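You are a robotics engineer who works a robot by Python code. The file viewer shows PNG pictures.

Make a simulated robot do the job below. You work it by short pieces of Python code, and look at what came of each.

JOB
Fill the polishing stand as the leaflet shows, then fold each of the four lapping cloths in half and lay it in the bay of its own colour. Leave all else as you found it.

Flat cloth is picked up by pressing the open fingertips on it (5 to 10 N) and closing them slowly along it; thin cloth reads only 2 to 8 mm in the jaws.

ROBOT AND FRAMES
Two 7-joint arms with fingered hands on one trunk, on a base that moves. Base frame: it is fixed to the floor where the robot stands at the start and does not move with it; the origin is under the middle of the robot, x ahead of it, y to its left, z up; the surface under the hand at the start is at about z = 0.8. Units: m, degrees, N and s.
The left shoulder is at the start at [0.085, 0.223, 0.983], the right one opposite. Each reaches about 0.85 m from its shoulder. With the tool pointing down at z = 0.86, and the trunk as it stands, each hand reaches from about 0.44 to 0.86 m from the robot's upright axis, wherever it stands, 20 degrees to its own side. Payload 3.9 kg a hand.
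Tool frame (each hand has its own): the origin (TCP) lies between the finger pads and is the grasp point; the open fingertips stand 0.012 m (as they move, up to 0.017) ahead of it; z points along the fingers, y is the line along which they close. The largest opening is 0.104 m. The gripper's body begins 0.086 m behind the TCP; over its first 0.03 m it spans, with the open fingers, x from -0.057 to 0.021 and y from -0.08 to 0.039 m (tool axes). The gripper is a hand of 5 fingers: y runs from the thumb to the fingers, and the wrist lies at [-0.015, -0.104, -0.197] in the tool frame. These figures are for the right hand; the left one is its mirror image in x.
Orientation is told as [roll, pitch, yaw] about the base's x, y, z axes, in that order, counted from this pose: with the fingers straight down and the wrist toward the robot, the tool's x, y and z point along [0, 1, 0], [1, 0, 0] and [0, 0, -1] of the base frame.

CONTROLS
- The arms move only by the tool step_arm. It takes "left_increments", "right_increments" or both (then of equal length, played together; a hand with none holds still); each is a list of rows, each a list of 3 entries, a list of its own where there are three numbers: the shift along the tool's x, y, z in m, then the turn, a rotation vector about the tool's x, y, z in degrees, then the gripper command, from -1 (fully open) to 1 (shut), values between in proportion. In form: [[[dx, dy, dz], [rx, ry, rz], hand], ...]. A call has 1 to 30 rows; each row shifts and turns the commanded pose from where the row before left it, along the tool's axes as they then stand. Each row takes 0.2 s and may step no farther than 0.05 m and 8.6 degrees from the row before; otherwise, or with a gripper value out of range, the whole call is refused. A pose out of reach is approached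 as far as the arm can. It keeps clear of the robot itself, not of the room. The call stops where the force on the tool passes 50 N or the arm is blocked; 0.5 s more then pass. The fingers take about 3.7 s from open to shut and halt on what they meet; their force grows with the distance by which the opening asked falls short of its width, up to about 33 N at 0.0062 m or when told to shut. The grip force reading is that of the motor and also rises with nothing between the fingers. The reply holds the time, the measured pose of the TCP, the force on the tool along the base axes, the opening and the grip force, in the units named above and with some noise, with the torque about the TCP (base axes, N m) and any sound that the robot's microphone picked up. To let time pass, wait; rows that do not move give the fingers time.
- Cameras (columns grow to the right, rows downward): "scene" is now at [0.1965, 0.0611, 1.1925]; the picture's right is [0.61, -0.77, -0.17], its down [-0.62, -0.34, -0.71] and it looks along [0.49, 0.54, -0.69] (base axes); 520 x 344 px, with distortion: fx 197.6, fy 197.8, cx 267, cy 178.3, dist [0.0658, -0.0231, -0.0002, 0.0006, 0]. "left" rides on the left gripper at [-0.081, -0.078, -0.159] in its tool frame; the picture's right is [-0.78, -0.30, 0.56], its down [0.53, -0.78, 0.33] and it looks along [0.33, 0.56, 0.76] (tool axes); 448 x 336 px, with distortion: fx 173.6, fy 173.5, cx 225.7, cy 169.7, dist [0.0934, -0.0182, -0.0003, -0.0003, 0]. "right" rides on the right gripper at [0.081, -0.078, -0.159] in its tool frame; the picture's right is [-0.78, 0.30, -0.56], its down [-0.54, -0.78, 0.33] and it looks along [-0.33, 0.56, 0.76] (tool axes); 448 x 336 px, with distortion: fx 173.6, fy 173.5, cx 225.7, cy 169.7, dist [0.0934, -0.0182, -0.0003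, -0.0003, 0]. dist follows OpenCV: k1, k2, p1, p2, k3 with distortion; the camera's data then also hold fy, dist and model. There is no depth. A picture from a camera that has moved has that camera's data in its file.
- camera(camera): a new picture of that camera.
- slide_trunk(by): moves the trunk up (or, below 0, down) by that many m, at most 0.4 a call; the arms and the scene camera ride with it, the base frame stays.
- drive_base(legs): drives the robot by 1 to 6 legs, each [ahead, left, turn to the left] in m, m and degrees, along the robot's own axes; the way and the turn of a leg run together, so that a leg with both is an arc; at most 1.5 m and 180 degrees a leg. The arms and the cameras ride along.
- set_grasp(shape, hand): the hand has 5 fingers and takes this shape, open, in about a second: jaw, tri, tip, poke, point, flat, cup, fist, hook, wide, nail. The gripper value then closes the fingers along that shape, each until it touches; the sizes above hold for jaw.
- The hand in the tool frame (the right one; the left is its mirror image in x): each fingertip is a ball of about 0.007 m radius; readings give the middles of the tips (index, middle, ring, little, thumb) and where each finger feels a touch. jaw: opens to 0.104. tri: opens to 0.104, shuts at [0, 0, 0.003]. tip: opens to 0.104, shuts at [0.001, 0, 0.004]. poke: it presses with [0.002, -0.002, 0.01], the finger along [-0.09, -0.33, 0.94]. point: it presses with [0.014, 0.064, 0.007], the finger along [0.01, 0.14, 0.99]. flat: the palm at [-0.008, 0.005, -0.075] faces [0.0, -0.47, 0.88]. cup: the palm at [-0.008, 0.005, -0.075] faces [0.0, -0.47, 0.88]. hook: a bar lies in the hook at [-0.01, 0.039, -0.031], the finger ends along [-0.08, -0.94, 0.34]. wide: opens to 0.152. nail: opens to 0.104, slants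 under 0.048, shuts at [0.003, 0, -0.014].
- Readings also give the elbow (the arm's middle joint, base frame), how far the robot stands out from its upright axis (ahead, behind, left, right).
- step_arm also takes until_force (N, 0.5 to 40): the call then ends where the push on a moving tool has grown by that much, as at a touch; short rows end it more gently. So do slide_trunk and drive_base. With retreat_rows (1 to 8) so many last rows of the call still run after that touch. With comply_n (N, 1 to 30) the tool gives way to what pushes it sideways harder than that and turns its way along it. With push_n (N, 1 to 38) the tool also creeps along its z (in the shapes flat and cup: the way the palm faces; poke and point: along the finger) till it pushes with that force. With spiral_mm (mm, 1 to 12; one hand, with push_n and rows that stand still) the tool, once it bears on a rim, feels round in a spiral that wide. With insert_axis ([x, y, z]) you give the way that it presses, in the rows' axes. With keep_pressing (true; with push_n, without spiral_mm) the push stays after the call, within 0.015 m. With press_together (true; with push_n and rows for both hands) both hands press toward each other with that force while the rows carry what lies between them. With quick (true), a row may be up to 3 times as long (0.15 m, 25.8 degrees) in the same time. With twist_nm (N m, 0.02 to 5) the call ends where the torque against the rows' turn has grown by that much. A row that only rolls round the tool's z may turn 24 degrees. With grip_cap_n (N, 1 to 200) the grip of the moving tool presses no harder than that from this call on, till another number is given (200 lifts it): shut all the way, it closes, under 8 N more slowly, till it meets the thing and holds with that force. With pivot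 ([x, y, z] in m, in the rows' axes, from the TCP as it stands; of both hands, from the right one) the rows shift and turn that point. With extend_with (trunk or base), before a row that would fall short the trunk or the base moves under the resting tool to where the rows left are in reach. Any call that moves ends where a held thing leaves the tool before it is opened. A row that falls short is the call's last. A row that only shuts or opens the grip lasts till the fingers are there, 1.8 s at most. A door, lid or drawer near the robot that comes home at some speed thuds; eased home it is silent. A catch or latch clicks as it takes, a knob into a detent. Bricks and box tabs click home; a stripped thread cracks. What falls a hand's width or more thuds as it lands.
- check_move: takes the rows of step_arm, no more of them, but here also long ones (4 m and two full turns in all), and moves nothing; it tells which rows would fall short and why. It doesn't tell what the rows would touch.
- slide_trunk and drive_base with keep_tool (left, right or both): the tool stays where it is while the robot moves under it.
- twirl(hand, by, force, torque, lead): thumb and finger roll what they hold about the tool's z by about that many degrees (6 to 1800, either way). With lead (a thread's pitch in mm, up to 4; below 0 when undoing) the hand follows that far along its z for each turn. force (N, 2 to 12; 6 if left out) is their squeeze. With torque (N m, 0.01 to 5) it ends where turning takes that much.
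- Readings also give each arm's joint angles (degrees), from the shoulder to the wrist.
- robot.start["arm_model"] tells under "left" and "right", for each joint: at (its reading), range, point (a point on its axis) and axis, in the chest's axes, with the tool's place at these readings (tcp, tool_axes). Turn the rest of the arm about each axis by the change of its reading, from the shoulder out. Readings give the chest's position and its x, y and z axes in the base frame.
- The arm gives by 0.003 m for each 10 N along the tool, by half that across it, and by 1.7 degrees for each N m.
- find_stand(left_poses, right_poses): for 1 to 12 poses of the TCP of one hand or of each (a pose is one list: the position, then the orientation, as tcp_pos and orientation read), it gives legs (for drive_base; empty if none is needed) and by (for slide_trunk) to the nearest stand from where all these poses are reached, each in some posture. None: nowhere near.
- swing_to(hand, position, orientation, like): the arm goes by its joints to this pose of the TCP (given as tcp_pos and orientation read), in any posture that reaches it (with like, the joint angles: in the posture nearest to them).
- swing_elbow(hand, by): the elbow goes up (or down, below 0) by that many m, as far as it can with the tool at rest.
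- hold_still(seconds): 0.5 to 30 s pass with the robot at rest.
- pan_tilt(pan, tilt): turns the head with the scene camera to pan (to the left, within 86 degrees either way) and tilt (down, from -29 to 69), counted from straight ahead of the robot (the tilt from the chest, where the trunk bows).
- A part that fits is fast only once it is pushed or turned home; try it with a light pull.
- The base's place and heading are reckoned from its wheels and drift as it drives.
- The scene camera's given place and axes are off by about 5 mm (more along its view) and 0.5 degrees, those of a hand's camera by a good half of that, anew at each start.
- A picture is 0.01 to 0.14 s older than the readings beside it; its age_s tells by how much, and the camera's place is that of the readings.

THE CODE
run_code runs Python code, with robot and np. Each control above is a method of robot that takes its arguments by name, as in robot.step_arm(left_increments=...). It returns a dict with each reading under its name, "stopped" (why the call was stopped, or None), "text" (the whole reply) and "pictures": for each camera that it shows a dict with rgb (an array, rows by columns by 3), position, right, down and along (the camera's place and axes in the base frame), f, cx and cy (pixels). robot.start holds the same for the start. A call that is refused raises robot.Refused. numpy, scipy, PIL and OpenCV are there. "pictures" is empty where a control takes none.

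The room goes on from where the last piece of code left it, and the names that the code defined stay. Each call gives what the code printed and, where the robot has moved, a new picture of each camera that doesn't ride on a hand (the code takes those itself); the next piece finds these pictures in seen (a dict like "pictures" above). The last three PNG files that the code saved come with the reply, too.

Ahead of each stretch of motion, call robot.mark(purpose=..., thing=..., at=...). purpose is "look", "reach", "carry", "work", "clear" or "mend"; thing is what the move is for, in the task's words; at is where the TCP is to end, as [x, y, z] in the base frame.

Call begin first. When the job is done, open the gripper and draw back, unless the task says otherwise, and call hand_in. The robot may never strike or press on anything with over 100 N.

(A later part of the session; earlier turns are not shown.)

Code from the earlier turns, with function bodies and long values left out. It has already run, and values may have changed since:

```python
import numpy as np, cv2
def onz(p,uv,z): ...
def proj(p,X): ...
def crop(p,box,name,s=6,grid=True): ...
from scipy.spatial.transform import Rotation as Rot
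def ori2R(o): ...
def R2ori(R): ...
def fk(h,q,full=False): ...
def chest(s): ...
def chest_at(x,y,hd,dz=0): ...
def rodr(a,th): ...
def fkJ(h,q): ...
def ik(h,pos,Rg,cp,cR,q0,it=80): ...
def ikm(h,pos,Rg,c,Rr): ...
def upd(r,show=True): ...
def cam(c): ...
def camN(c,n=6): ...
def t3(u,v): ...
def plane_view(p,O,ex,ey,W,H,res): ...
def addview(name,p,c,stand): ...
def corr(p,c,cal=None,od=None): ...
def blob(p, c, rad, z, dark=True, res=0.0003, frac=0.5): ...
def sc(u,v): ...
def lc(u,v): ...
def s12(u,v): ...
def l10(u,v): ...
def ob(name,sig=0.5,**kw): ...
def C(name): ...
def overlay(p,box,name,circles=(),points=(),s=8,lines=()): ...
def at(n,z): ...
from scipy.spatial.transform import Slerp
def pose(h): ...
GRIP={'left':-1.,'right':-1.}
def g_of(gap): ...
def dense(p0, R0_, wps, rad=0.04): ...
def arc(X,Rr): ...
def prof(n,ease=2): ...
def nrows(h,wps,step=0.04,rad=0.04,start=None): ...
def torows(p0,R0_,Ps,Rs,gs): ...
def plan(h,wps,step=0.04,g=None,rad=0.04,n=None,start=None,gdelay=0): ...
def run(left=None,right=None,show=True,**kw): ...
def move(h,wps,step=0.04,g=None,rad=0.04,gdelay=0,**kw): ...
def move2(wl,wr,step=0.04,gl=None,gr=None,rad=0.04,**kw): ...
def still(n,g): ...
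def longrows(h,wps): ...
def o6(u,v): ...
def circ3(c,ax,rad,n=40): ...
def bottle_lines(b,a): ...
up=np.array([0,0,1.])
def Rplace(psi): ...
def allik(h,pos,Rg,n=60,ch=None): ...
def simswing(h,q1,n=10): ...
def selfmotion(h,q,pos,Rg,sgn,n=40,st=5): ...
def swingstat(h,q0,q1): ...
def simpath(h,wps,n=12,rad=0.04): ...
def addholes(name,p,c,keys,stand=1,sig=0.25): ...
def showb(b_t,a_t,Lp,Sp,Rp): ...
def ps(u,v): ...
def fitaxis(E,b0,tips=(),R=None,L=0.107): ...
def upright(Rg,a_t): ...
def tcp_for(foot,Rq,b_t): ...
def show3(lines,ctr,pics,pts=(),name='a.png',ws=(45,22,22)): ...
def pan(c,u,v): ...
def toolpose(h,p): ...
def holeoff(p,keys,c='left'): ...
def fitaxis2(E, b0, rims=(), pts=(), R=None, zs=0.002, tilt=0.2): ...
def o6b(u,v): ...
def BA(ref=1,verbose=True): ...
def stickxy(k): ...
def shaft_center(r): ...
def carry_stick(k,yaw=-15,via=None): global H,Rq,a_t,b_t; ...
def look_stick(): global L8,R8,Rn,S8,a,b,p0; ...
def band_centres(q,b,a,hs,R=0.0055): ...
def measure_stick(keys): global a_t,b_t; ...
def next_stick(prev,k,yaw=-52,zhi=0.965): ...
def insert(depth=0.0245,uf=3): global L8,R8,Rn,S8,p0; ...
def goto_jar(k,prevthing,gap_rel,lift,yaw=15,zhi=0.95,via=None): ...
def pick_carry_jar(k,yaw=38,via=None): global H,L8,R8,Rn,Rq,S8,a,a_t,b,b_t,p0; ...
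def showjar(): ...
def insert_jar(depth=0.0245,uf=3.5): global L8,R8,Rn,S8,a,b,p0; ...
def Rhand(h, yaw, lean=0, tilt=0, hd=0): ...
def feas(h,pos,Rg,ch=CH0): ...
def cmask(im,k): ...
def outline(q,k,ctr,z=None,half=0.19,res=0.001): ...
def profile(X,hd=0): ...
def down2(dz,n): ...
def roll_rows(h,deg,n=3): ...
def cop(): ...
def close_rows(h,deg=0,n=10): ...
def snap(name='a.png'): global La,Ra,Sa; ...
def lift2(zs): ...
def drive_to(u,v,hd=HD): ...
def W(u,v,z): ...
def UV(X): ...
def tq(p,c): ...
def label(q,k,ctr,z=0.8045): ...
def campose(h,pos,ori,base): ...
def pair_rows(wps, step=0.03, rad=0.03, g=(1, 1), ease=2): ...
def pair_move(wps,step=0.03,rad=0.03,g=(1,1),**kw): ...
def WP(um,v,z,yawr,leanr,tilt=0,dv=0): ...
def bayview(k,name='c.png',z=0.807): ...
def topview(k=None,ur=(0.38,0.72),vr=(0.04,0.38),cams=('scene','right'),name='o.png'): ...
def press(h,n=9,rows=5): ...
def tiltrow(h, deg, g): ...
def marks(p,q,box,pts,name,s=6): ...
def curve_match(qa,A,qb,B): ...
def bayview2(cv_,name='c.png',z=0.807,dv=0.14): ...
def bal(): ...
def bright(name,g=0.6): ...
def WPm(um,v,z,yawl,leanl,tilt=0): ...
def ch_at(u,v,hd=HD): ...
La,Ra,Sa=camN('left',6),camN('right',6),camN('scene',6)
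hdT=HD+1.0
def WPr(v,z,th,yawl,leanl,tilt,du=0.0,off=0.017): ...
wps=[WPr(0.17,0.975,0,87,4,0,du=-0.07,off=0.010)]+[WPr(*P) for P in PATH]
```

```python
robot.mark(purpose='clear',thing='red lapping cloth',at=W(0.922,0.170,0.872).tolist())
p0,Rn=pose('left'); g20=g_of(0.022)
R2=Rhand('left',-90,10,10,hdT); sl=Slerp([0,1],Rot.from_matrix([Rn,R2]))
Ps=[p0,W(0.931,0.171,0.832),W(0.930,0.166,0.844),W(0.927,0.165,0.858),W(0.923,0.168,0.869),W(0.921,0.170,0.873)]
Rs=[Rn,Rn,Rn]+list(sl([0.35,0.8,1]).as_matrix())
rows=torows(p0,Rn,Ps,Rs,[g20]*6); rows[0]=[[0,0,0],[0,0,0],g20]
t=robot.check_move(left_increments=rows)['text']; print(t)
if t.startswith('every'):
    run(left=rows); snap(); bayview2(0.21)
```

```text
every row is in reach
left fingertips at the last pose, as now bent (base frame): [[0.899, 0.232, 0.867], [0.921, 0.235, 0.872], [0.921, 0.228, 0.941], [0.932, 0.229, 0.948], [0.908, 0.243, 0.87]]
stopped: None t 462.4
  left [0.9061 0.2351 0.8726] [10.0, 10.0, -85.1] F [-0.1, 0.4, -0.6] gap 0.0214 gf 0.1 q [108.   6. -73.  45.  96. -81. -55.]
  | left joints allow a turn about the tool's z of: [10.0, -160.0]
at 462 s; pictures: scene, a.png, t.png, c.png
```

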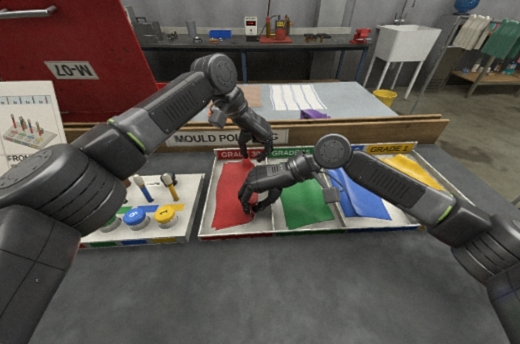

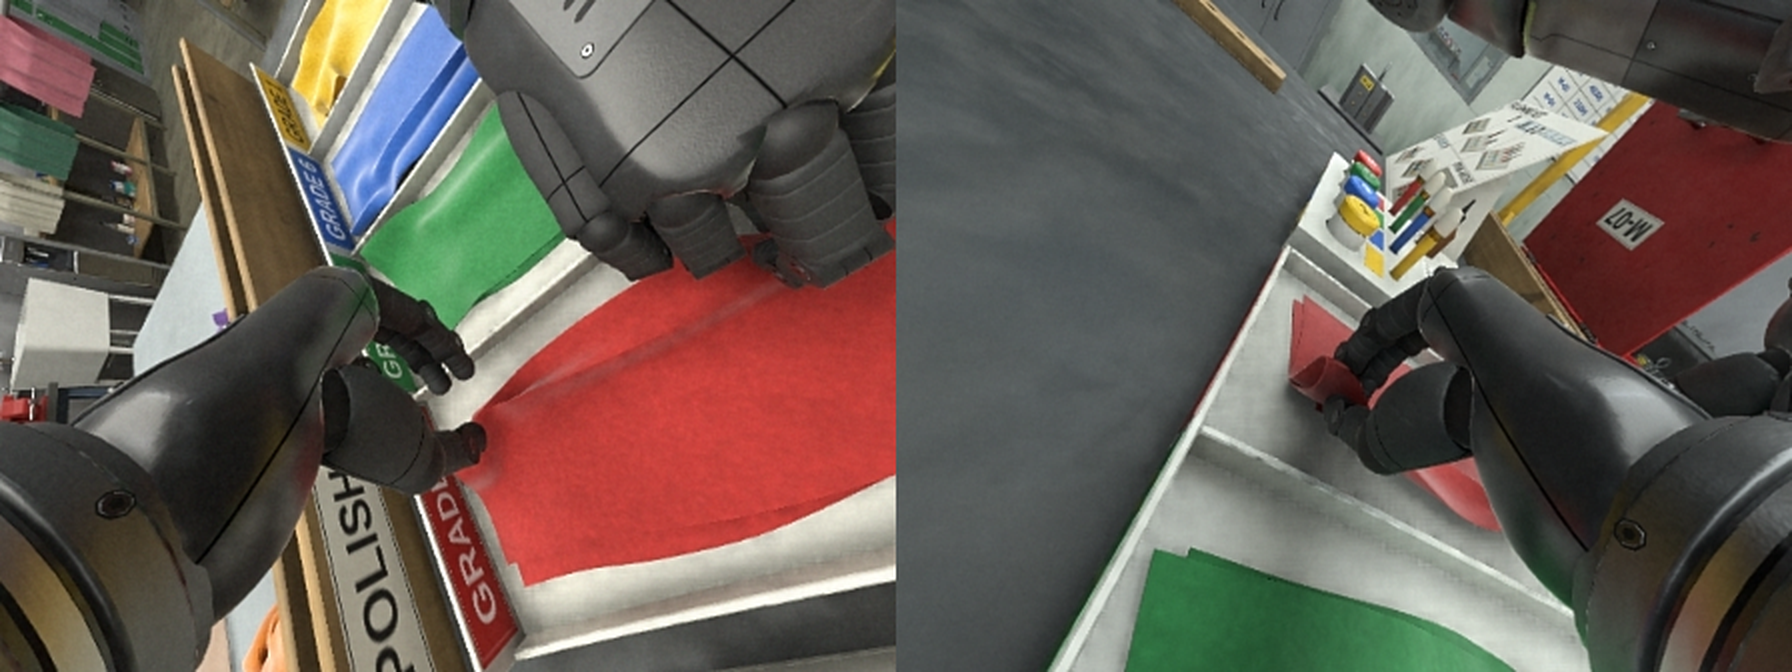

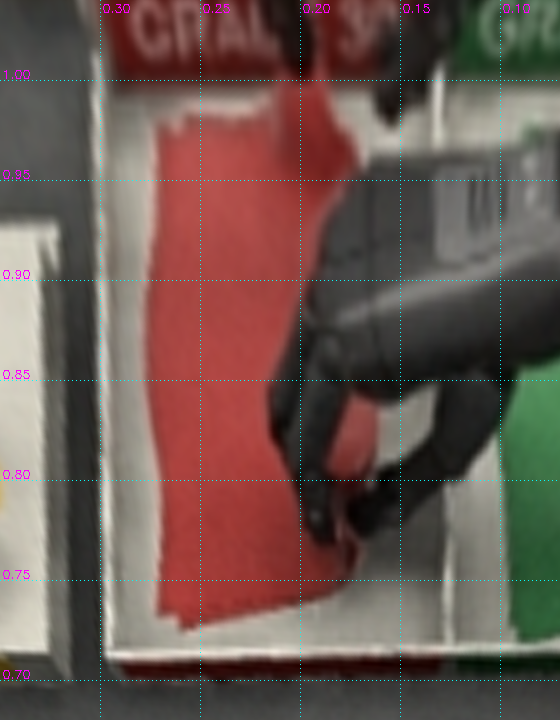

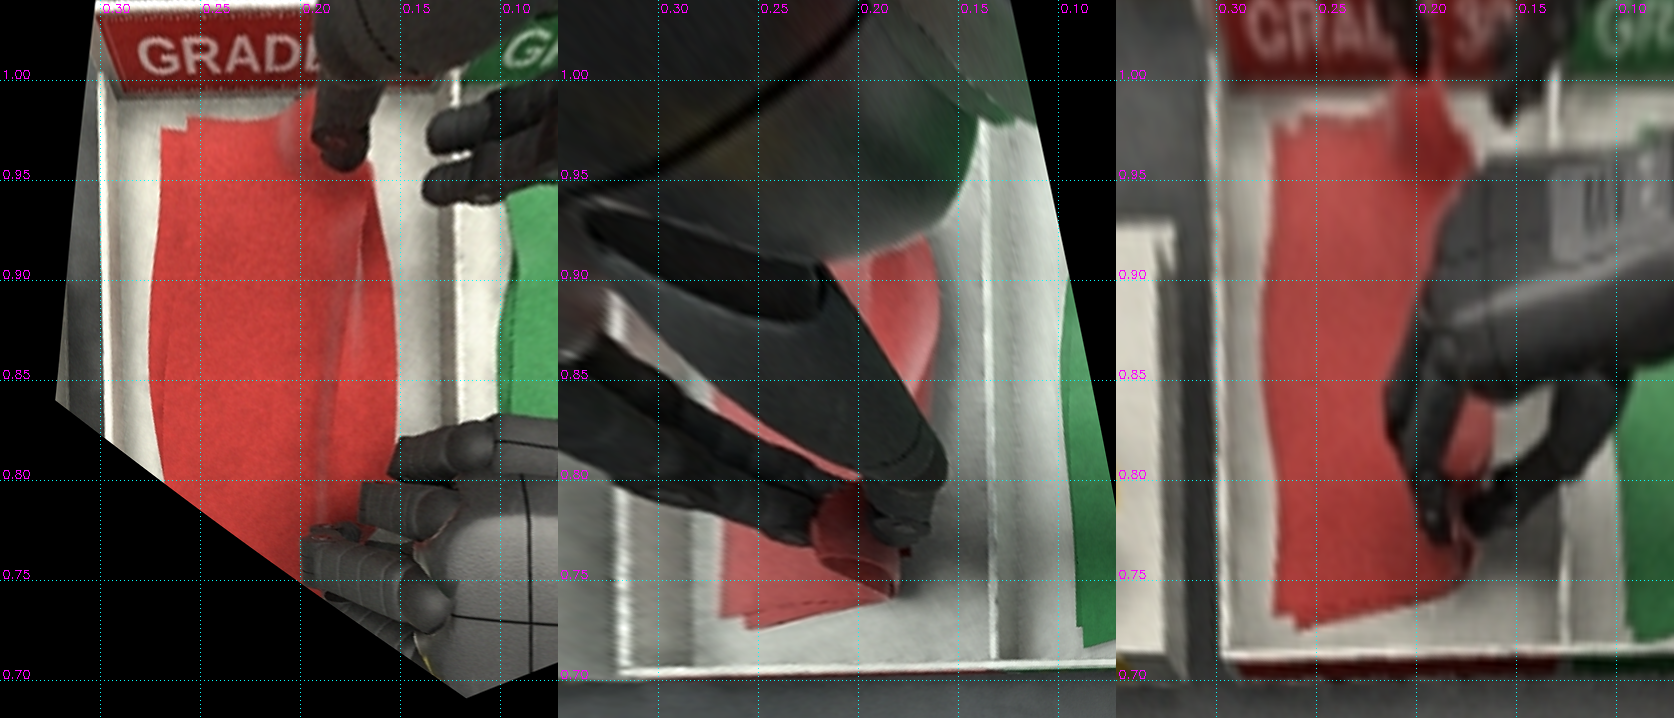

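```python
robot.mark(purpose='clear',thing='red lapping cloth',at=W(0.745,0.13,0.89).tolist())
p0,Rn=pose('right'); g18=g_of(0.020)
R2=Rhand('right',90,0,8,hdT); sl=Slerp([0,1],Rot.from_matrix([Rn,R2]))
Ps=[p0,W(0.767,0.169,0.831),W(0.767,0.159,0.838),W(0.766,0.148,0.847),W(0.761,0.138,0.864),W(0.752,0.132,0.881),W(0.746,0.130,0.889)]
Rs=[Rn,Rn,Rn,Rn]+list(sl([0.35,0.8,1]).as_matrix())
rows=torows(p0,Rn,Ps,Rs,[g18]*7); rows[0]=[[0,0,0],[0,0,0],g18]
t=robot.check_move(right_increments=rows)['text']; print(t)
if t.startswith('every'):
    run(right=rows); snap(); bayview2(0.21)
```

```text
every row is in reach
right fingertips at the last pose, as now bent (base frame): [[0.726, 0.191, 0.887], [0.743, 0.19, 0.887], [0.762, 0.17, 0.952], [0.773, 0.169, 0.957], [0.734, 0.177, 0.888]]
stopped: None t 464.9
  right [0.7352 0.181  0.8887] [-0.1, -8.2, 94.9] F [0.4, 0.0, 0.0] gap 0.0205 gf 0.0 q [ 98.  36. -66.  98. 110. -71. -30.]
  | right joints allow a turn about the tool's z of: [220.0, -140.0]
at 465 s; pictures: scene, a.png, t.png, c.png
```

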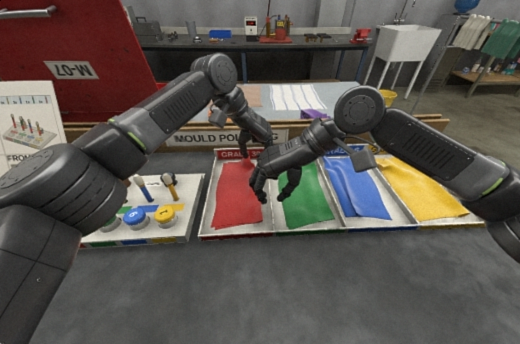

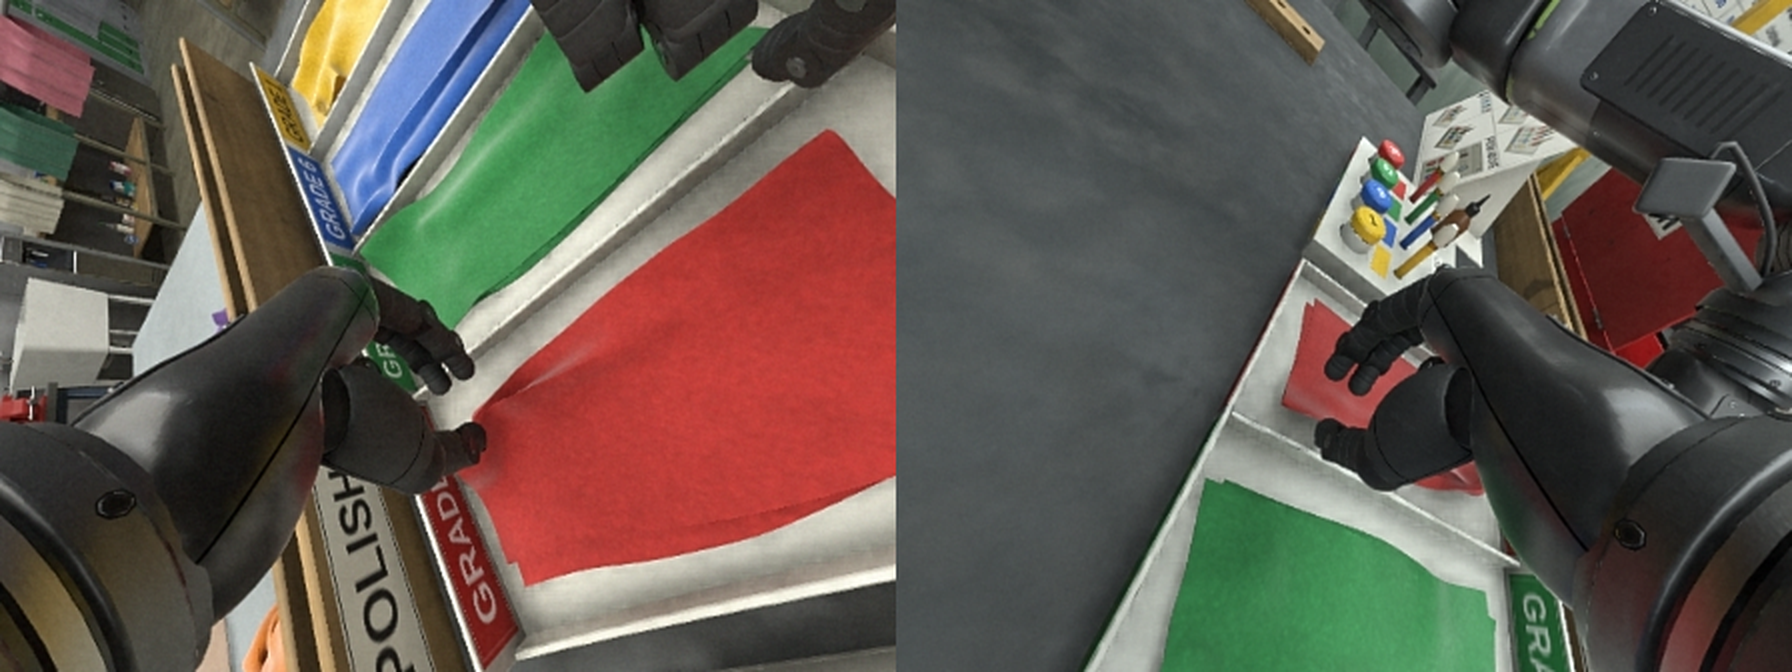

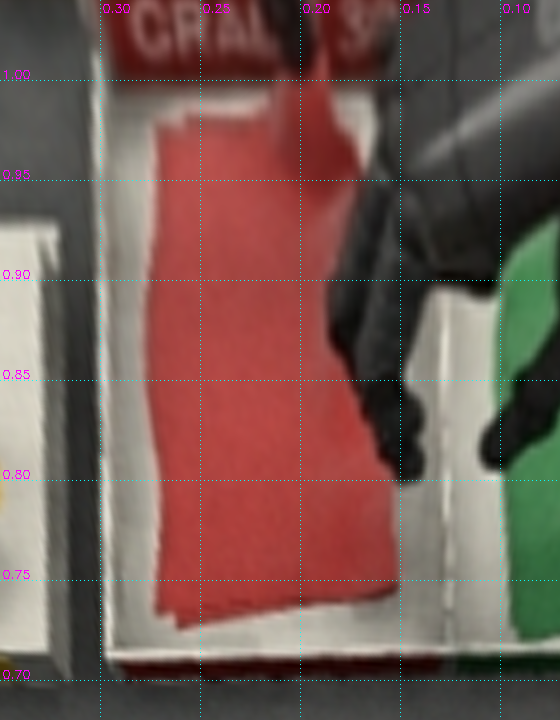

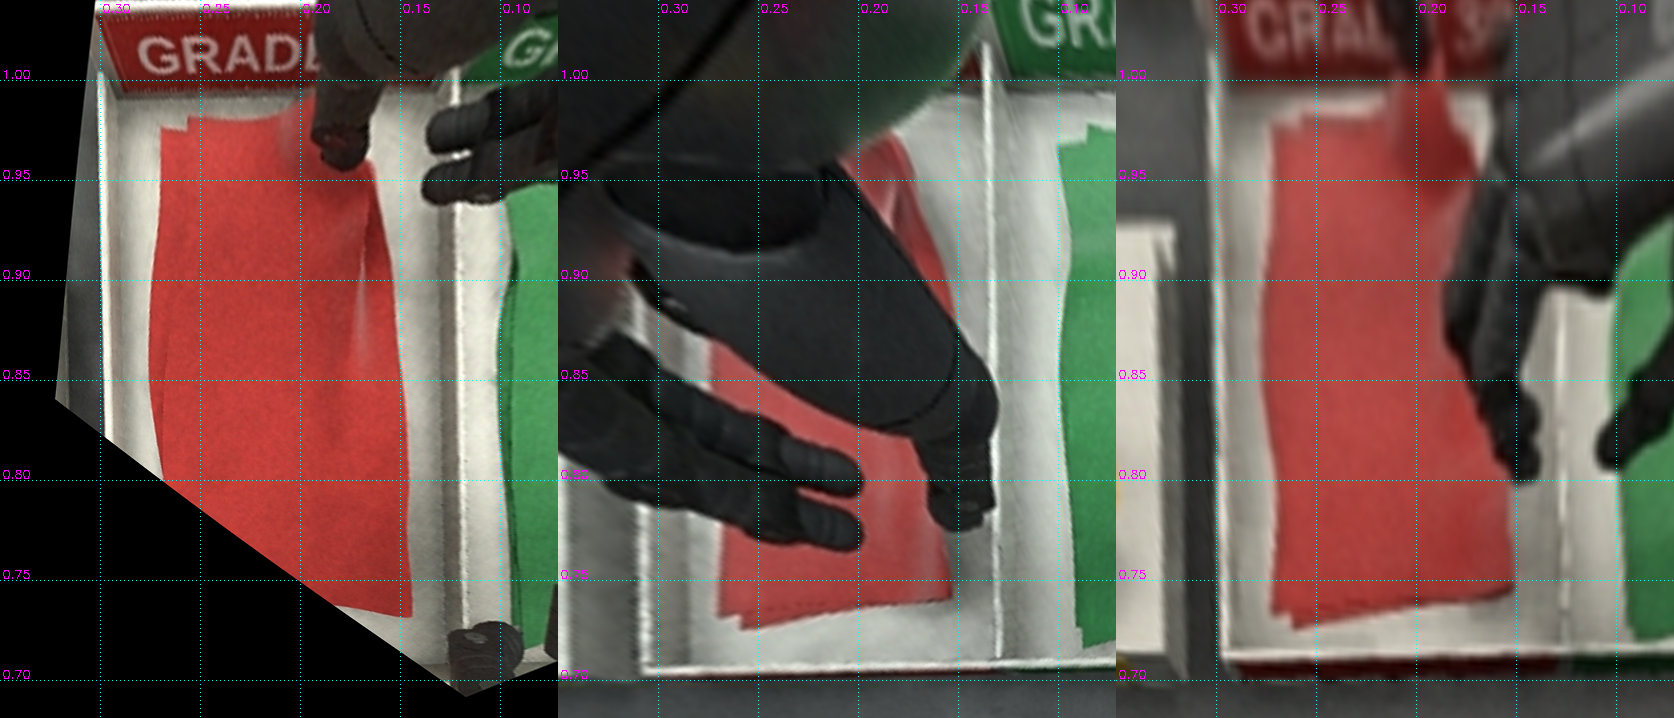

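```python
La,Ra,Sa=camN('left',6),camN('right',6),camN('scene',8); qL,qS,qR=tq(La,'left'),tq(Sa,'scene'),tq(Ra,'right')
crop(La,(195,150,320,300),'a1.png',7); bright('a1.png',0.75)
crop(Sa,(212,138,272,186),'a2.png',18); bright('a2.png',0.75)
crop(Ra,(250,215,320,270),'a3.png',15); bright('a3.png',0.75)
```

```text
at 465 s; pictures: a1.png, a2.png, a3.png
```

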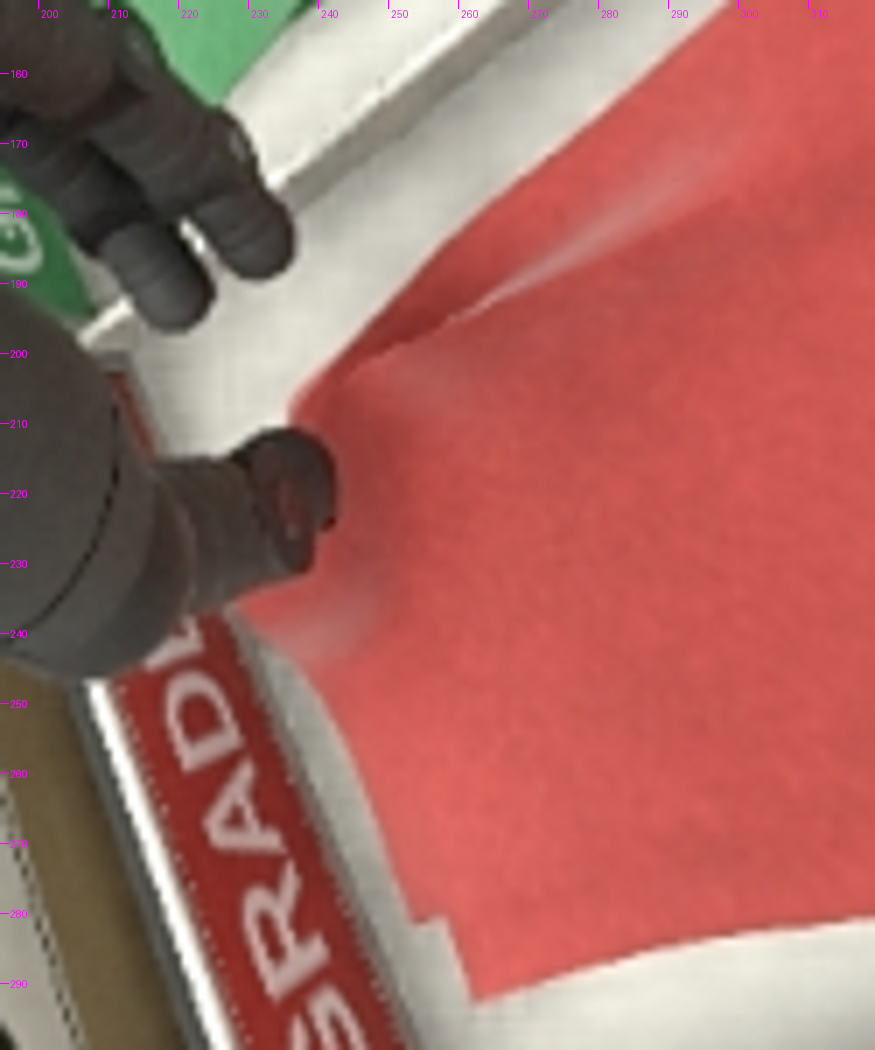

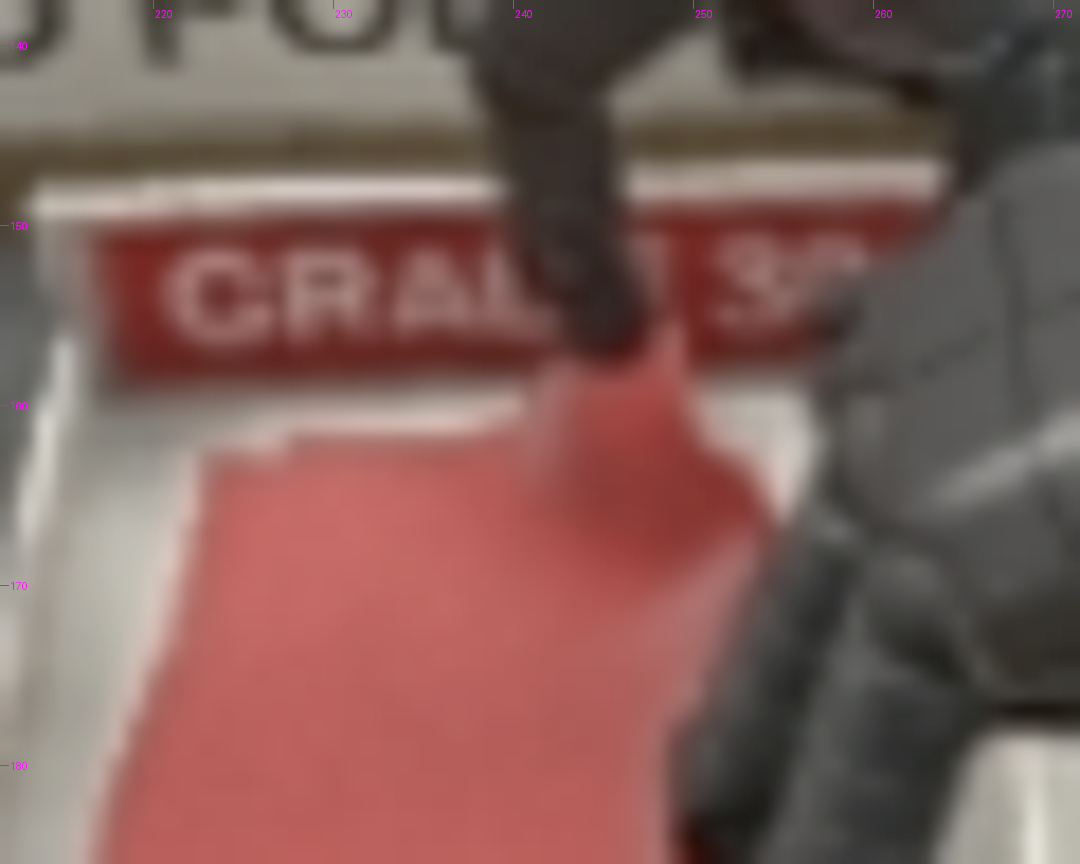

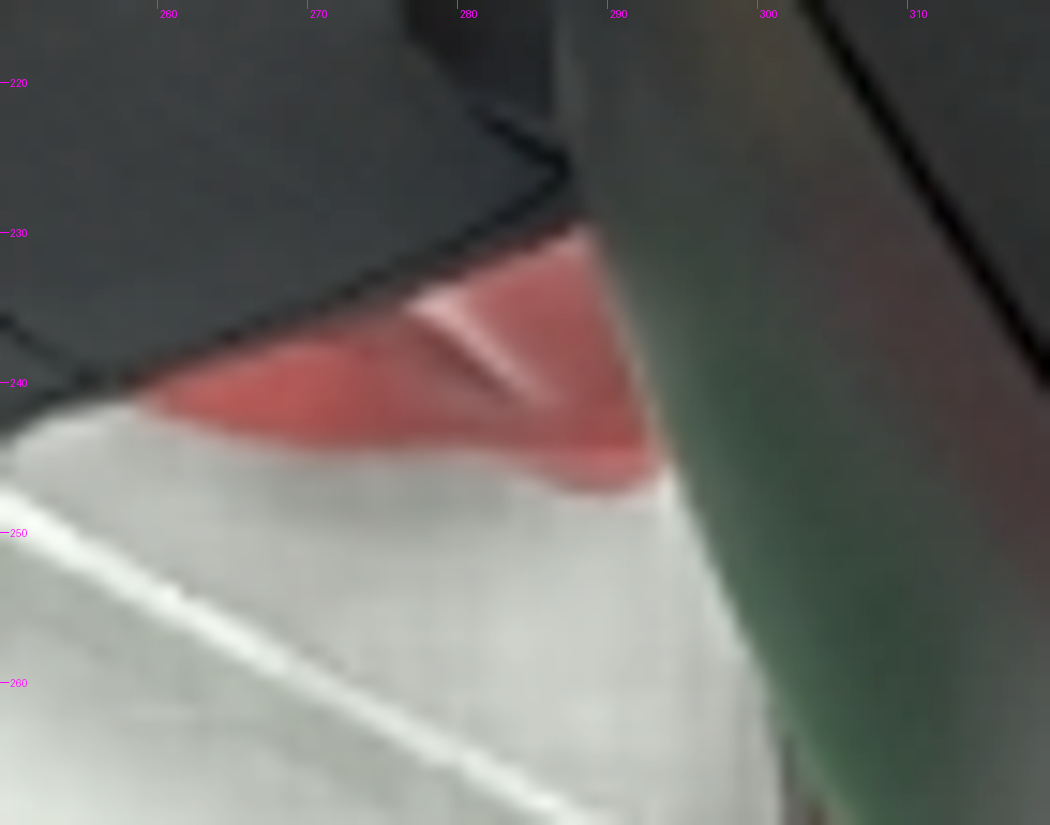

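```python
for nm,q,px in (('tip',qS,(248.5,155)),('left shoulder',qS,(242,158)),('right bulge',qS,(253,163))):
    print(nm)
    for z in (0.815,0.822,0.83,0.838,0.846):
        X=onz(q,px,z); print('   ',X.round(3),'L',np.ravel(proj(qL,X[None])).round(0),'R',np.ravel(proj(qR,X[None])).round(0))
print('L pts')
for px in ((227,236),(236,208),(245,201),(260,194)):
    print(px,[(onz(qL,px,z).round(3).tolist(),np.ravel(proj(qS,onz(qL,px,z)[None])).round(1).tolist()) for z in (0.815,0.825,0.835)])
```

```text
tip
    [1.007 0.189 0.815] L [218. 238.] R [308. 249.]
    [0.997 0.189 0.822] L [219. 236.] R [308. 247.]
    [0.985 0.188 0.83 ] L [220. 233.] R [308. 244.]
    [0.974 0.187 0.838] L [221. 231.] R [308. 241.]
    [0.963 0.187 0.846] L [223. 228.] R [308. 238.]
left shoulder
    [0.99  0.21  0.815] L [231. 249.] R [302. 235.]
    [0.981 0.209 0.822] L [232. 247.] R [302. 233.]
    [0.97  0.208 0.83 ] L [234. 244.] R [302. 231.]
    [0.959 0.207 0.838] L [236. 241.] R [302. 228.]
    [0.948 0.206 0.846] L [238. 238.] R [302. 225.]
right bulge
    [0.962 0.174 0.815] L [234. 215.] R [294. 247.]
    [0.953 0.174 0.822] L [235. 213.] R [294. 245.]
    [0.943 0.173 0.83 ] L [237. 209.] R [294. 242.]
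    [0.932 0.173 0.838] L [239. 206.] R [293. 239.]
    [0.922 0.173 0.846] L [241. 202.] R [293. 236.]
L pts
(227, 236) [([0.988, 0.194, 0.815], [247.1, 158.3]), ([0.98, 0.195, 0.825], [246.4, 157.4]), ([0.971, 0.196, 0.835], [245.7, 156.4])]
(236, 208) [([0.953, 0.167, 0.815], [255.1, 164.7]), ([0.947, 0.17, 0.825], [254.2, 163.5]), ([0.94, 0.173, 0.835], [253.2, 162.3])]
(245, 201) [([0.935, 0.166, 0.815], [255.5, 168.4]), ([0.929, 0.169, 0.825], [254.5, 167.0]), ([0.923, 0.172, 0.835], [253.5, 165.7])]
(260, 194) [([0.91, 0.17, 0.815], [254.4, 173.6]), ([0.905, 0.172, 0.825], [253.5, 172.1]), ([0.901, 0.175, 0.835], [252.5, 170.5])]
at 465 s; pictures: none, as the robot has not moved
```

```python
robot.mark(purpose='work',thing='red lapping cloth',at=W(0.958,0.178,0.8205).tolist())
for yw,ln,tl in ((-84,16,3),(-80,20,3),(-75,22,2)):
    Rs_=Rhand('left',yw,ln,tl,hdT)
    wps_=[(W(0.948,0.222,0.858),Rs_),(W(0.958,0.226,0.836),Rs_),(W(0.958,0.203,0.826),Rs_),(W(0.958,0.178,0.8205),Rs_)]
    rows=plan('left',wps_,0.016,GRIP['left'],rad=0.015)
    t=robot.check_move(left_increments=rows)['text']; print(yw,ln,tl,len(rows),t)
    if t.startswith('every'): break
if t.startswith('every'):
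    run(left=rows); snap(); bayview2(0.21)
```

```text
-84 16 3 11 every row is in reach
left fingertips at the last pose, as now bent (base frame): [[0.94, 0.225, 0.814], [0.957, 0.228, 0.819], [0.951, 0.251, 0.881], [0.96, 0.253, 0.891], [0.941, 0.263, 0.819]]
stopped: None t 467.6
  left [0.9436 0.2442 0.8211] [16.4, 1.3, -78.9] F [0.8, 0.8, 0.6] gap 0.0212 gf 0.1 q [100.  11. -71.  49.  92. -66. -55.]
  | left joints allow a turn about the tool's z of: [20.0, -80.0]
at 468 s; pictures: scene, a.png, t.png, c.png
```

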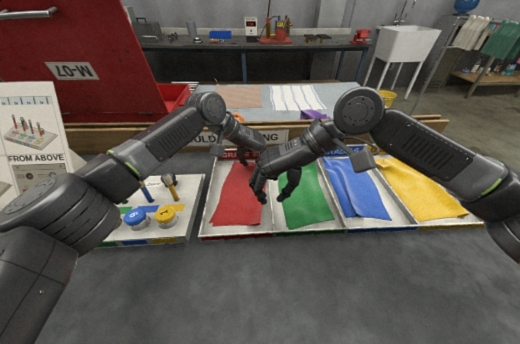

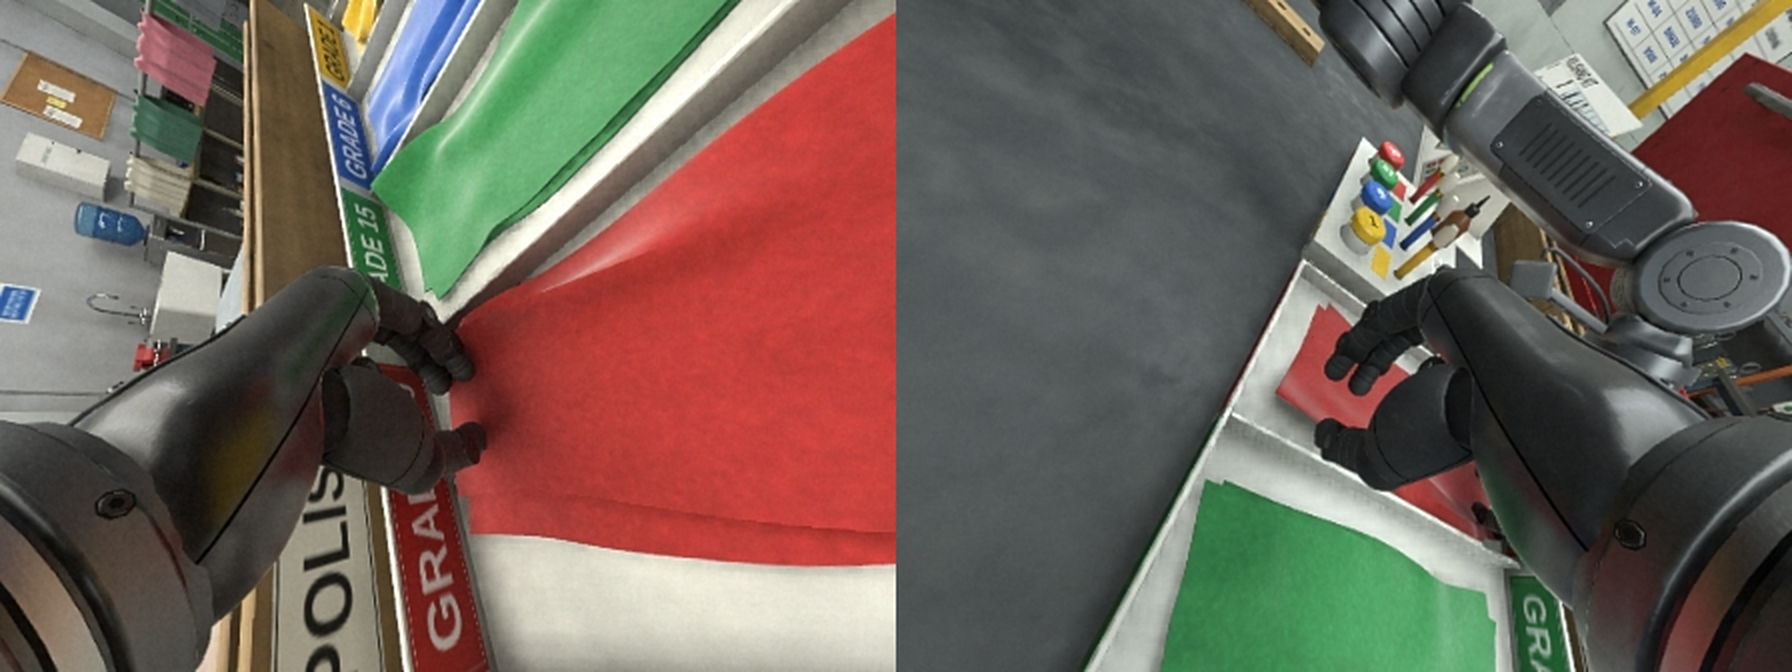

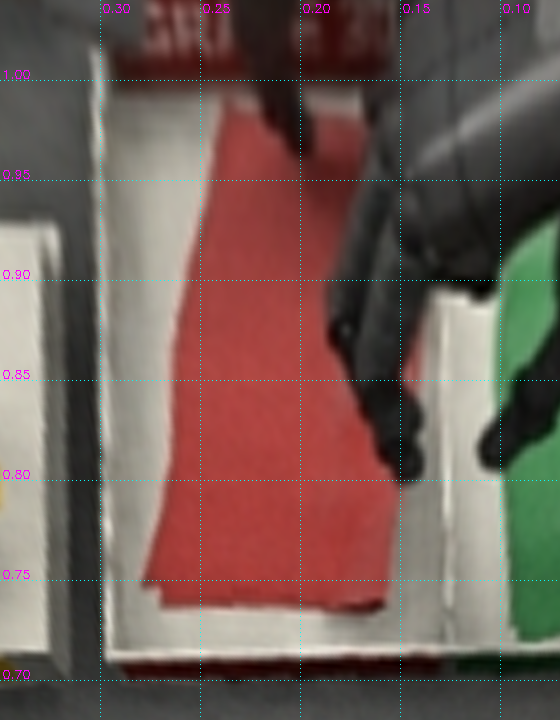

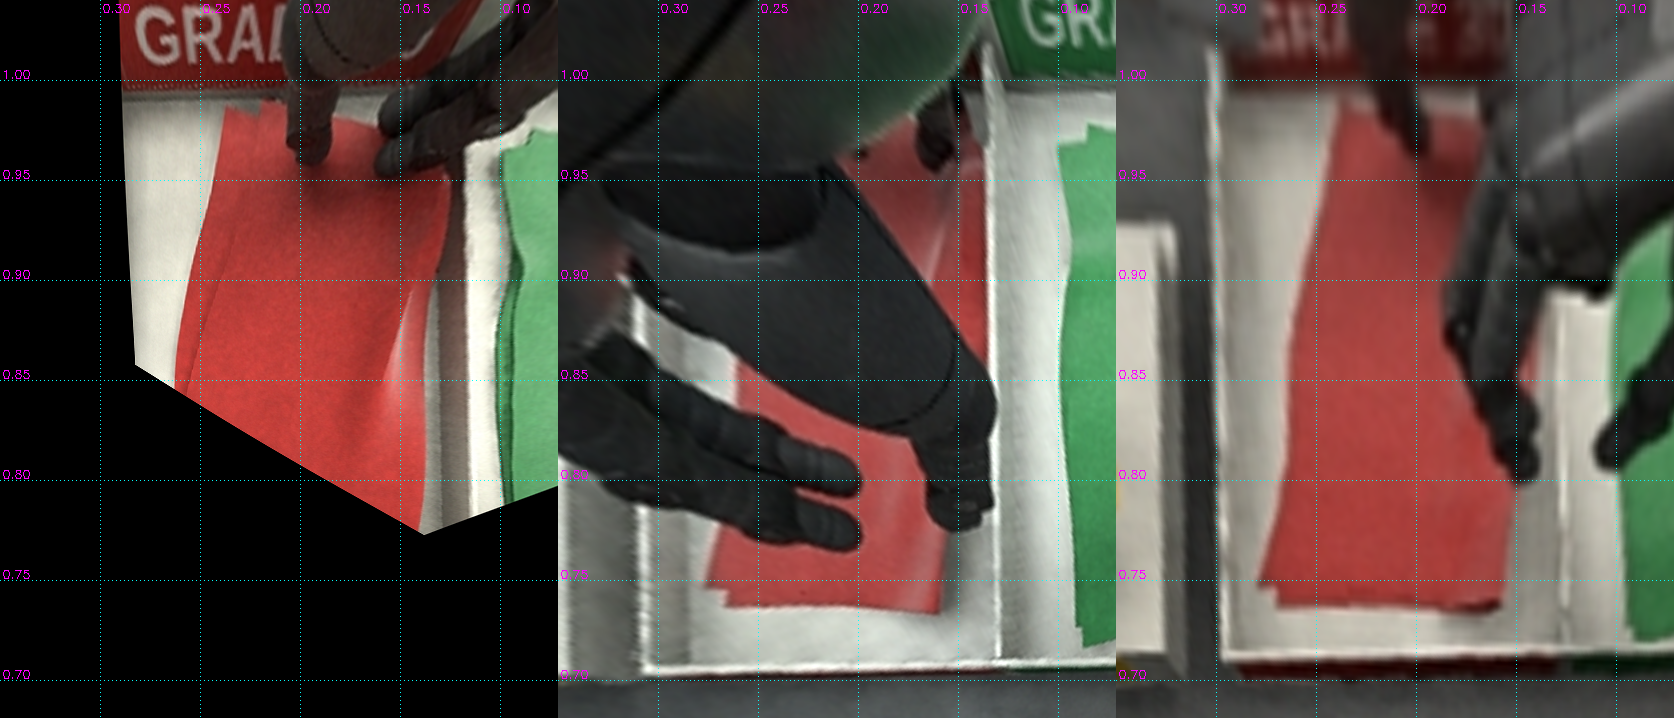

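```python
robot.mark(purpose='work',thing='red lapping cloth',at=W(0.955,0.202,0.819).tolist())
g_=GRIP['left']
r=run(left=still(3,g_),push_n=3,keep_pressing=True)
p0,Rn=pose('left'); d=W(-0.003,0.024,0)
r=run(left=torows(p0,Rn,[p0+d*a for a in (0.1,0.32,0.58,0.8,0.94,1)],[Rn]*6,[g_]*6),push_n=3,keep_pressing=True)
snap(); bayview2(0.21)
```

```text
stopped: None t 468.5
  left [0.9442 0.2443 0.8204] [16.4, 1.2, -78.9] F [-0.3, 0.3, 3.3] gap 0.0221 gf 0.0 q [100.  11. -71.  49.  92. -66. -56.]
  | left joints allow a turn about the tool's z of: [20.0, -80.0]
stopped: None t 470.4
  left [0.9397 0.2675 0.8206] [16.4, 1.1, -78.9] F [0.8, -0.5, 2.1] gap 0.0223 gf 0.1 q [ 99.  15. -70.  52.  92. -66. -56.]
  | left joints allow a turn about the tool's z of: [20.0, -90.0]
at 470 s; pictures: scene, a.png, t.png, c.png
```

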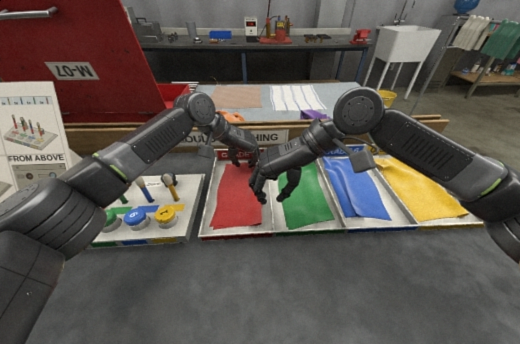

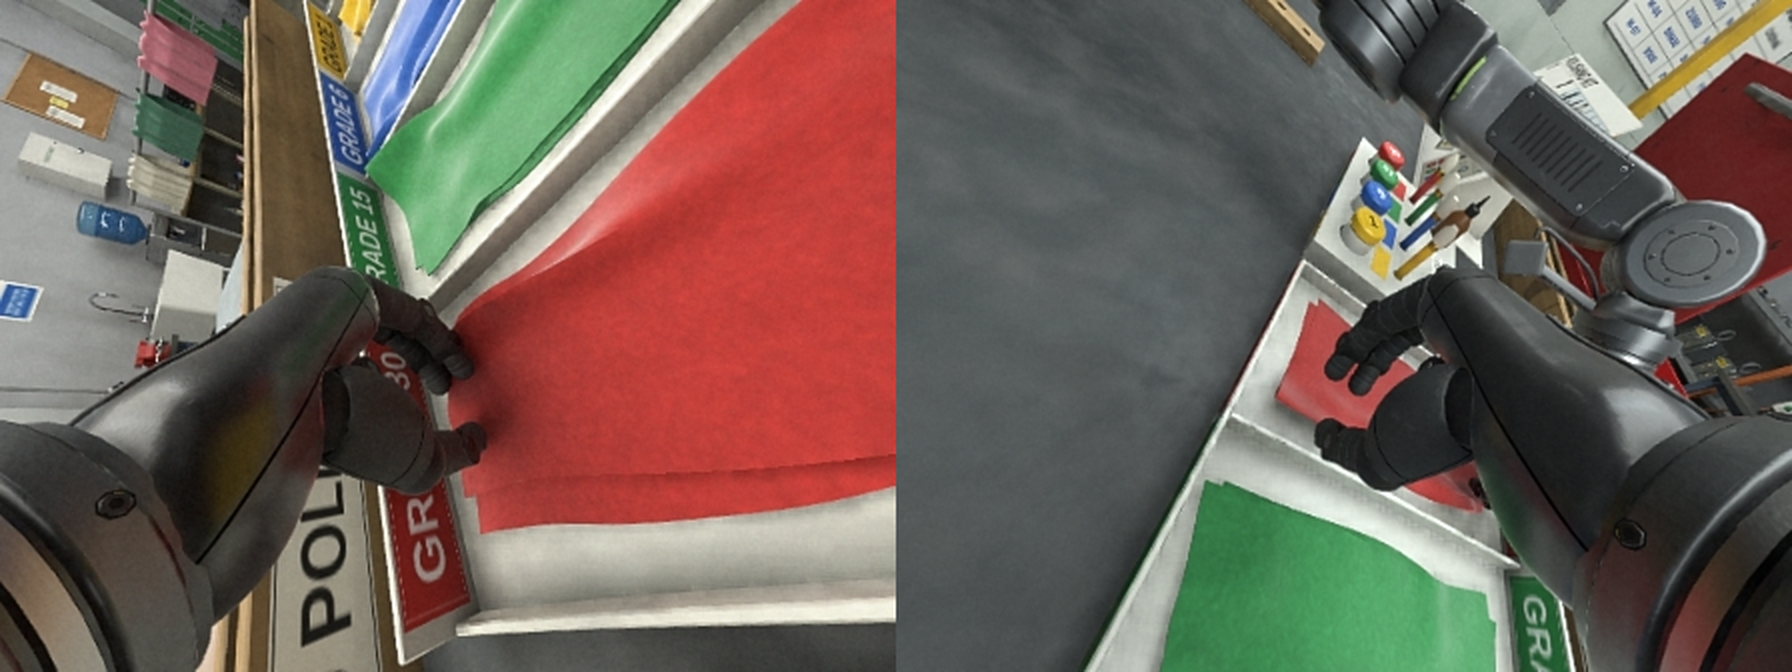

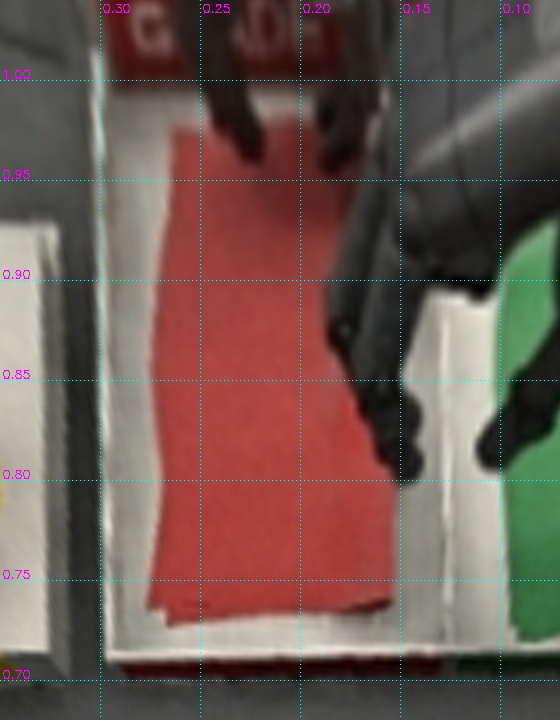

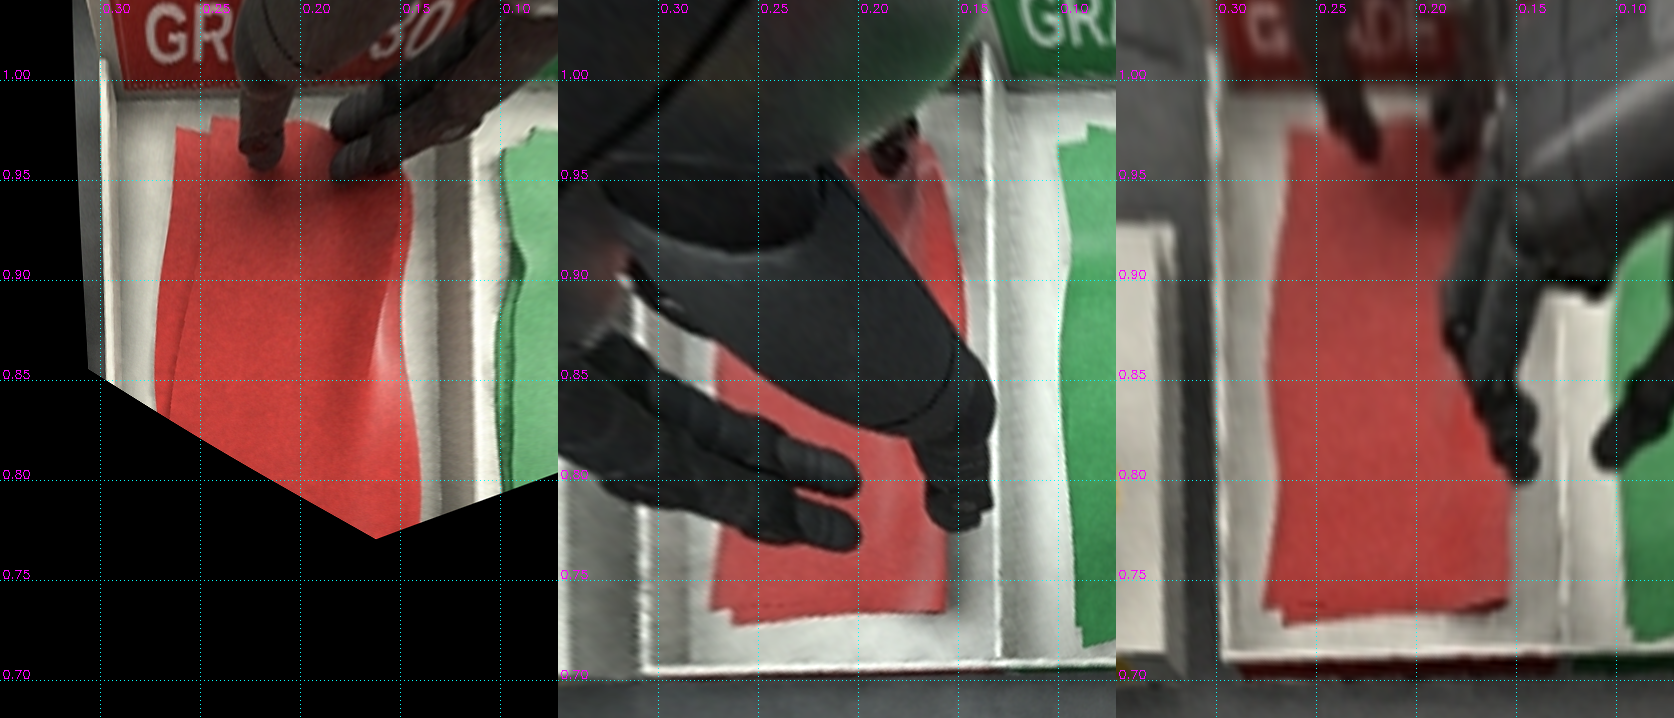

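```python
robot.mark(purpose='clear',thing='red lapping cloth',at=W(0.87,0.20,0.93).tolist())
p0,Rn=pose('left')
rows=plan('left',[(p0+up*0.035,Rn),(W(0.875,0.205,0.935),Rhand('left',-84,8,3,hdT))],0.028,GRIP['left'],rad=0.02)
t=robot.check_move(left_increments=rows)['text']; print(len(rows),t)
if t.startswith('every'):
    run(left=rows); snap(); bayview2(0.21)
    Sa=camN('scene',8); crop(Sa,(185,135,500,250),'a2.png',6)
```

```text
8 every row is in reach
left fingertips at the last pose, as now bent (base frame): [[0.854, 0.247, 0.928], [0.872, 0.25, 0.931], [0.875, 0.274, 0.992], [0.884, 0.276, 1.001], [0.856, 0.285, 0.932]]
stopped: None t 473.0
  left [0.8589 0.266  0.9338] [8.4, 2.1, -79.1] F [0.3, 0.2, -0.6] gap 0.0221 gf 0.0 q [108.  20. -67.  66.  98. -81. -39.]
  | left joints allow a turn about the tool's z of: [40.0, -180.0]
at 473 s; pictures: scene, t.png, c.png, a2.png
```

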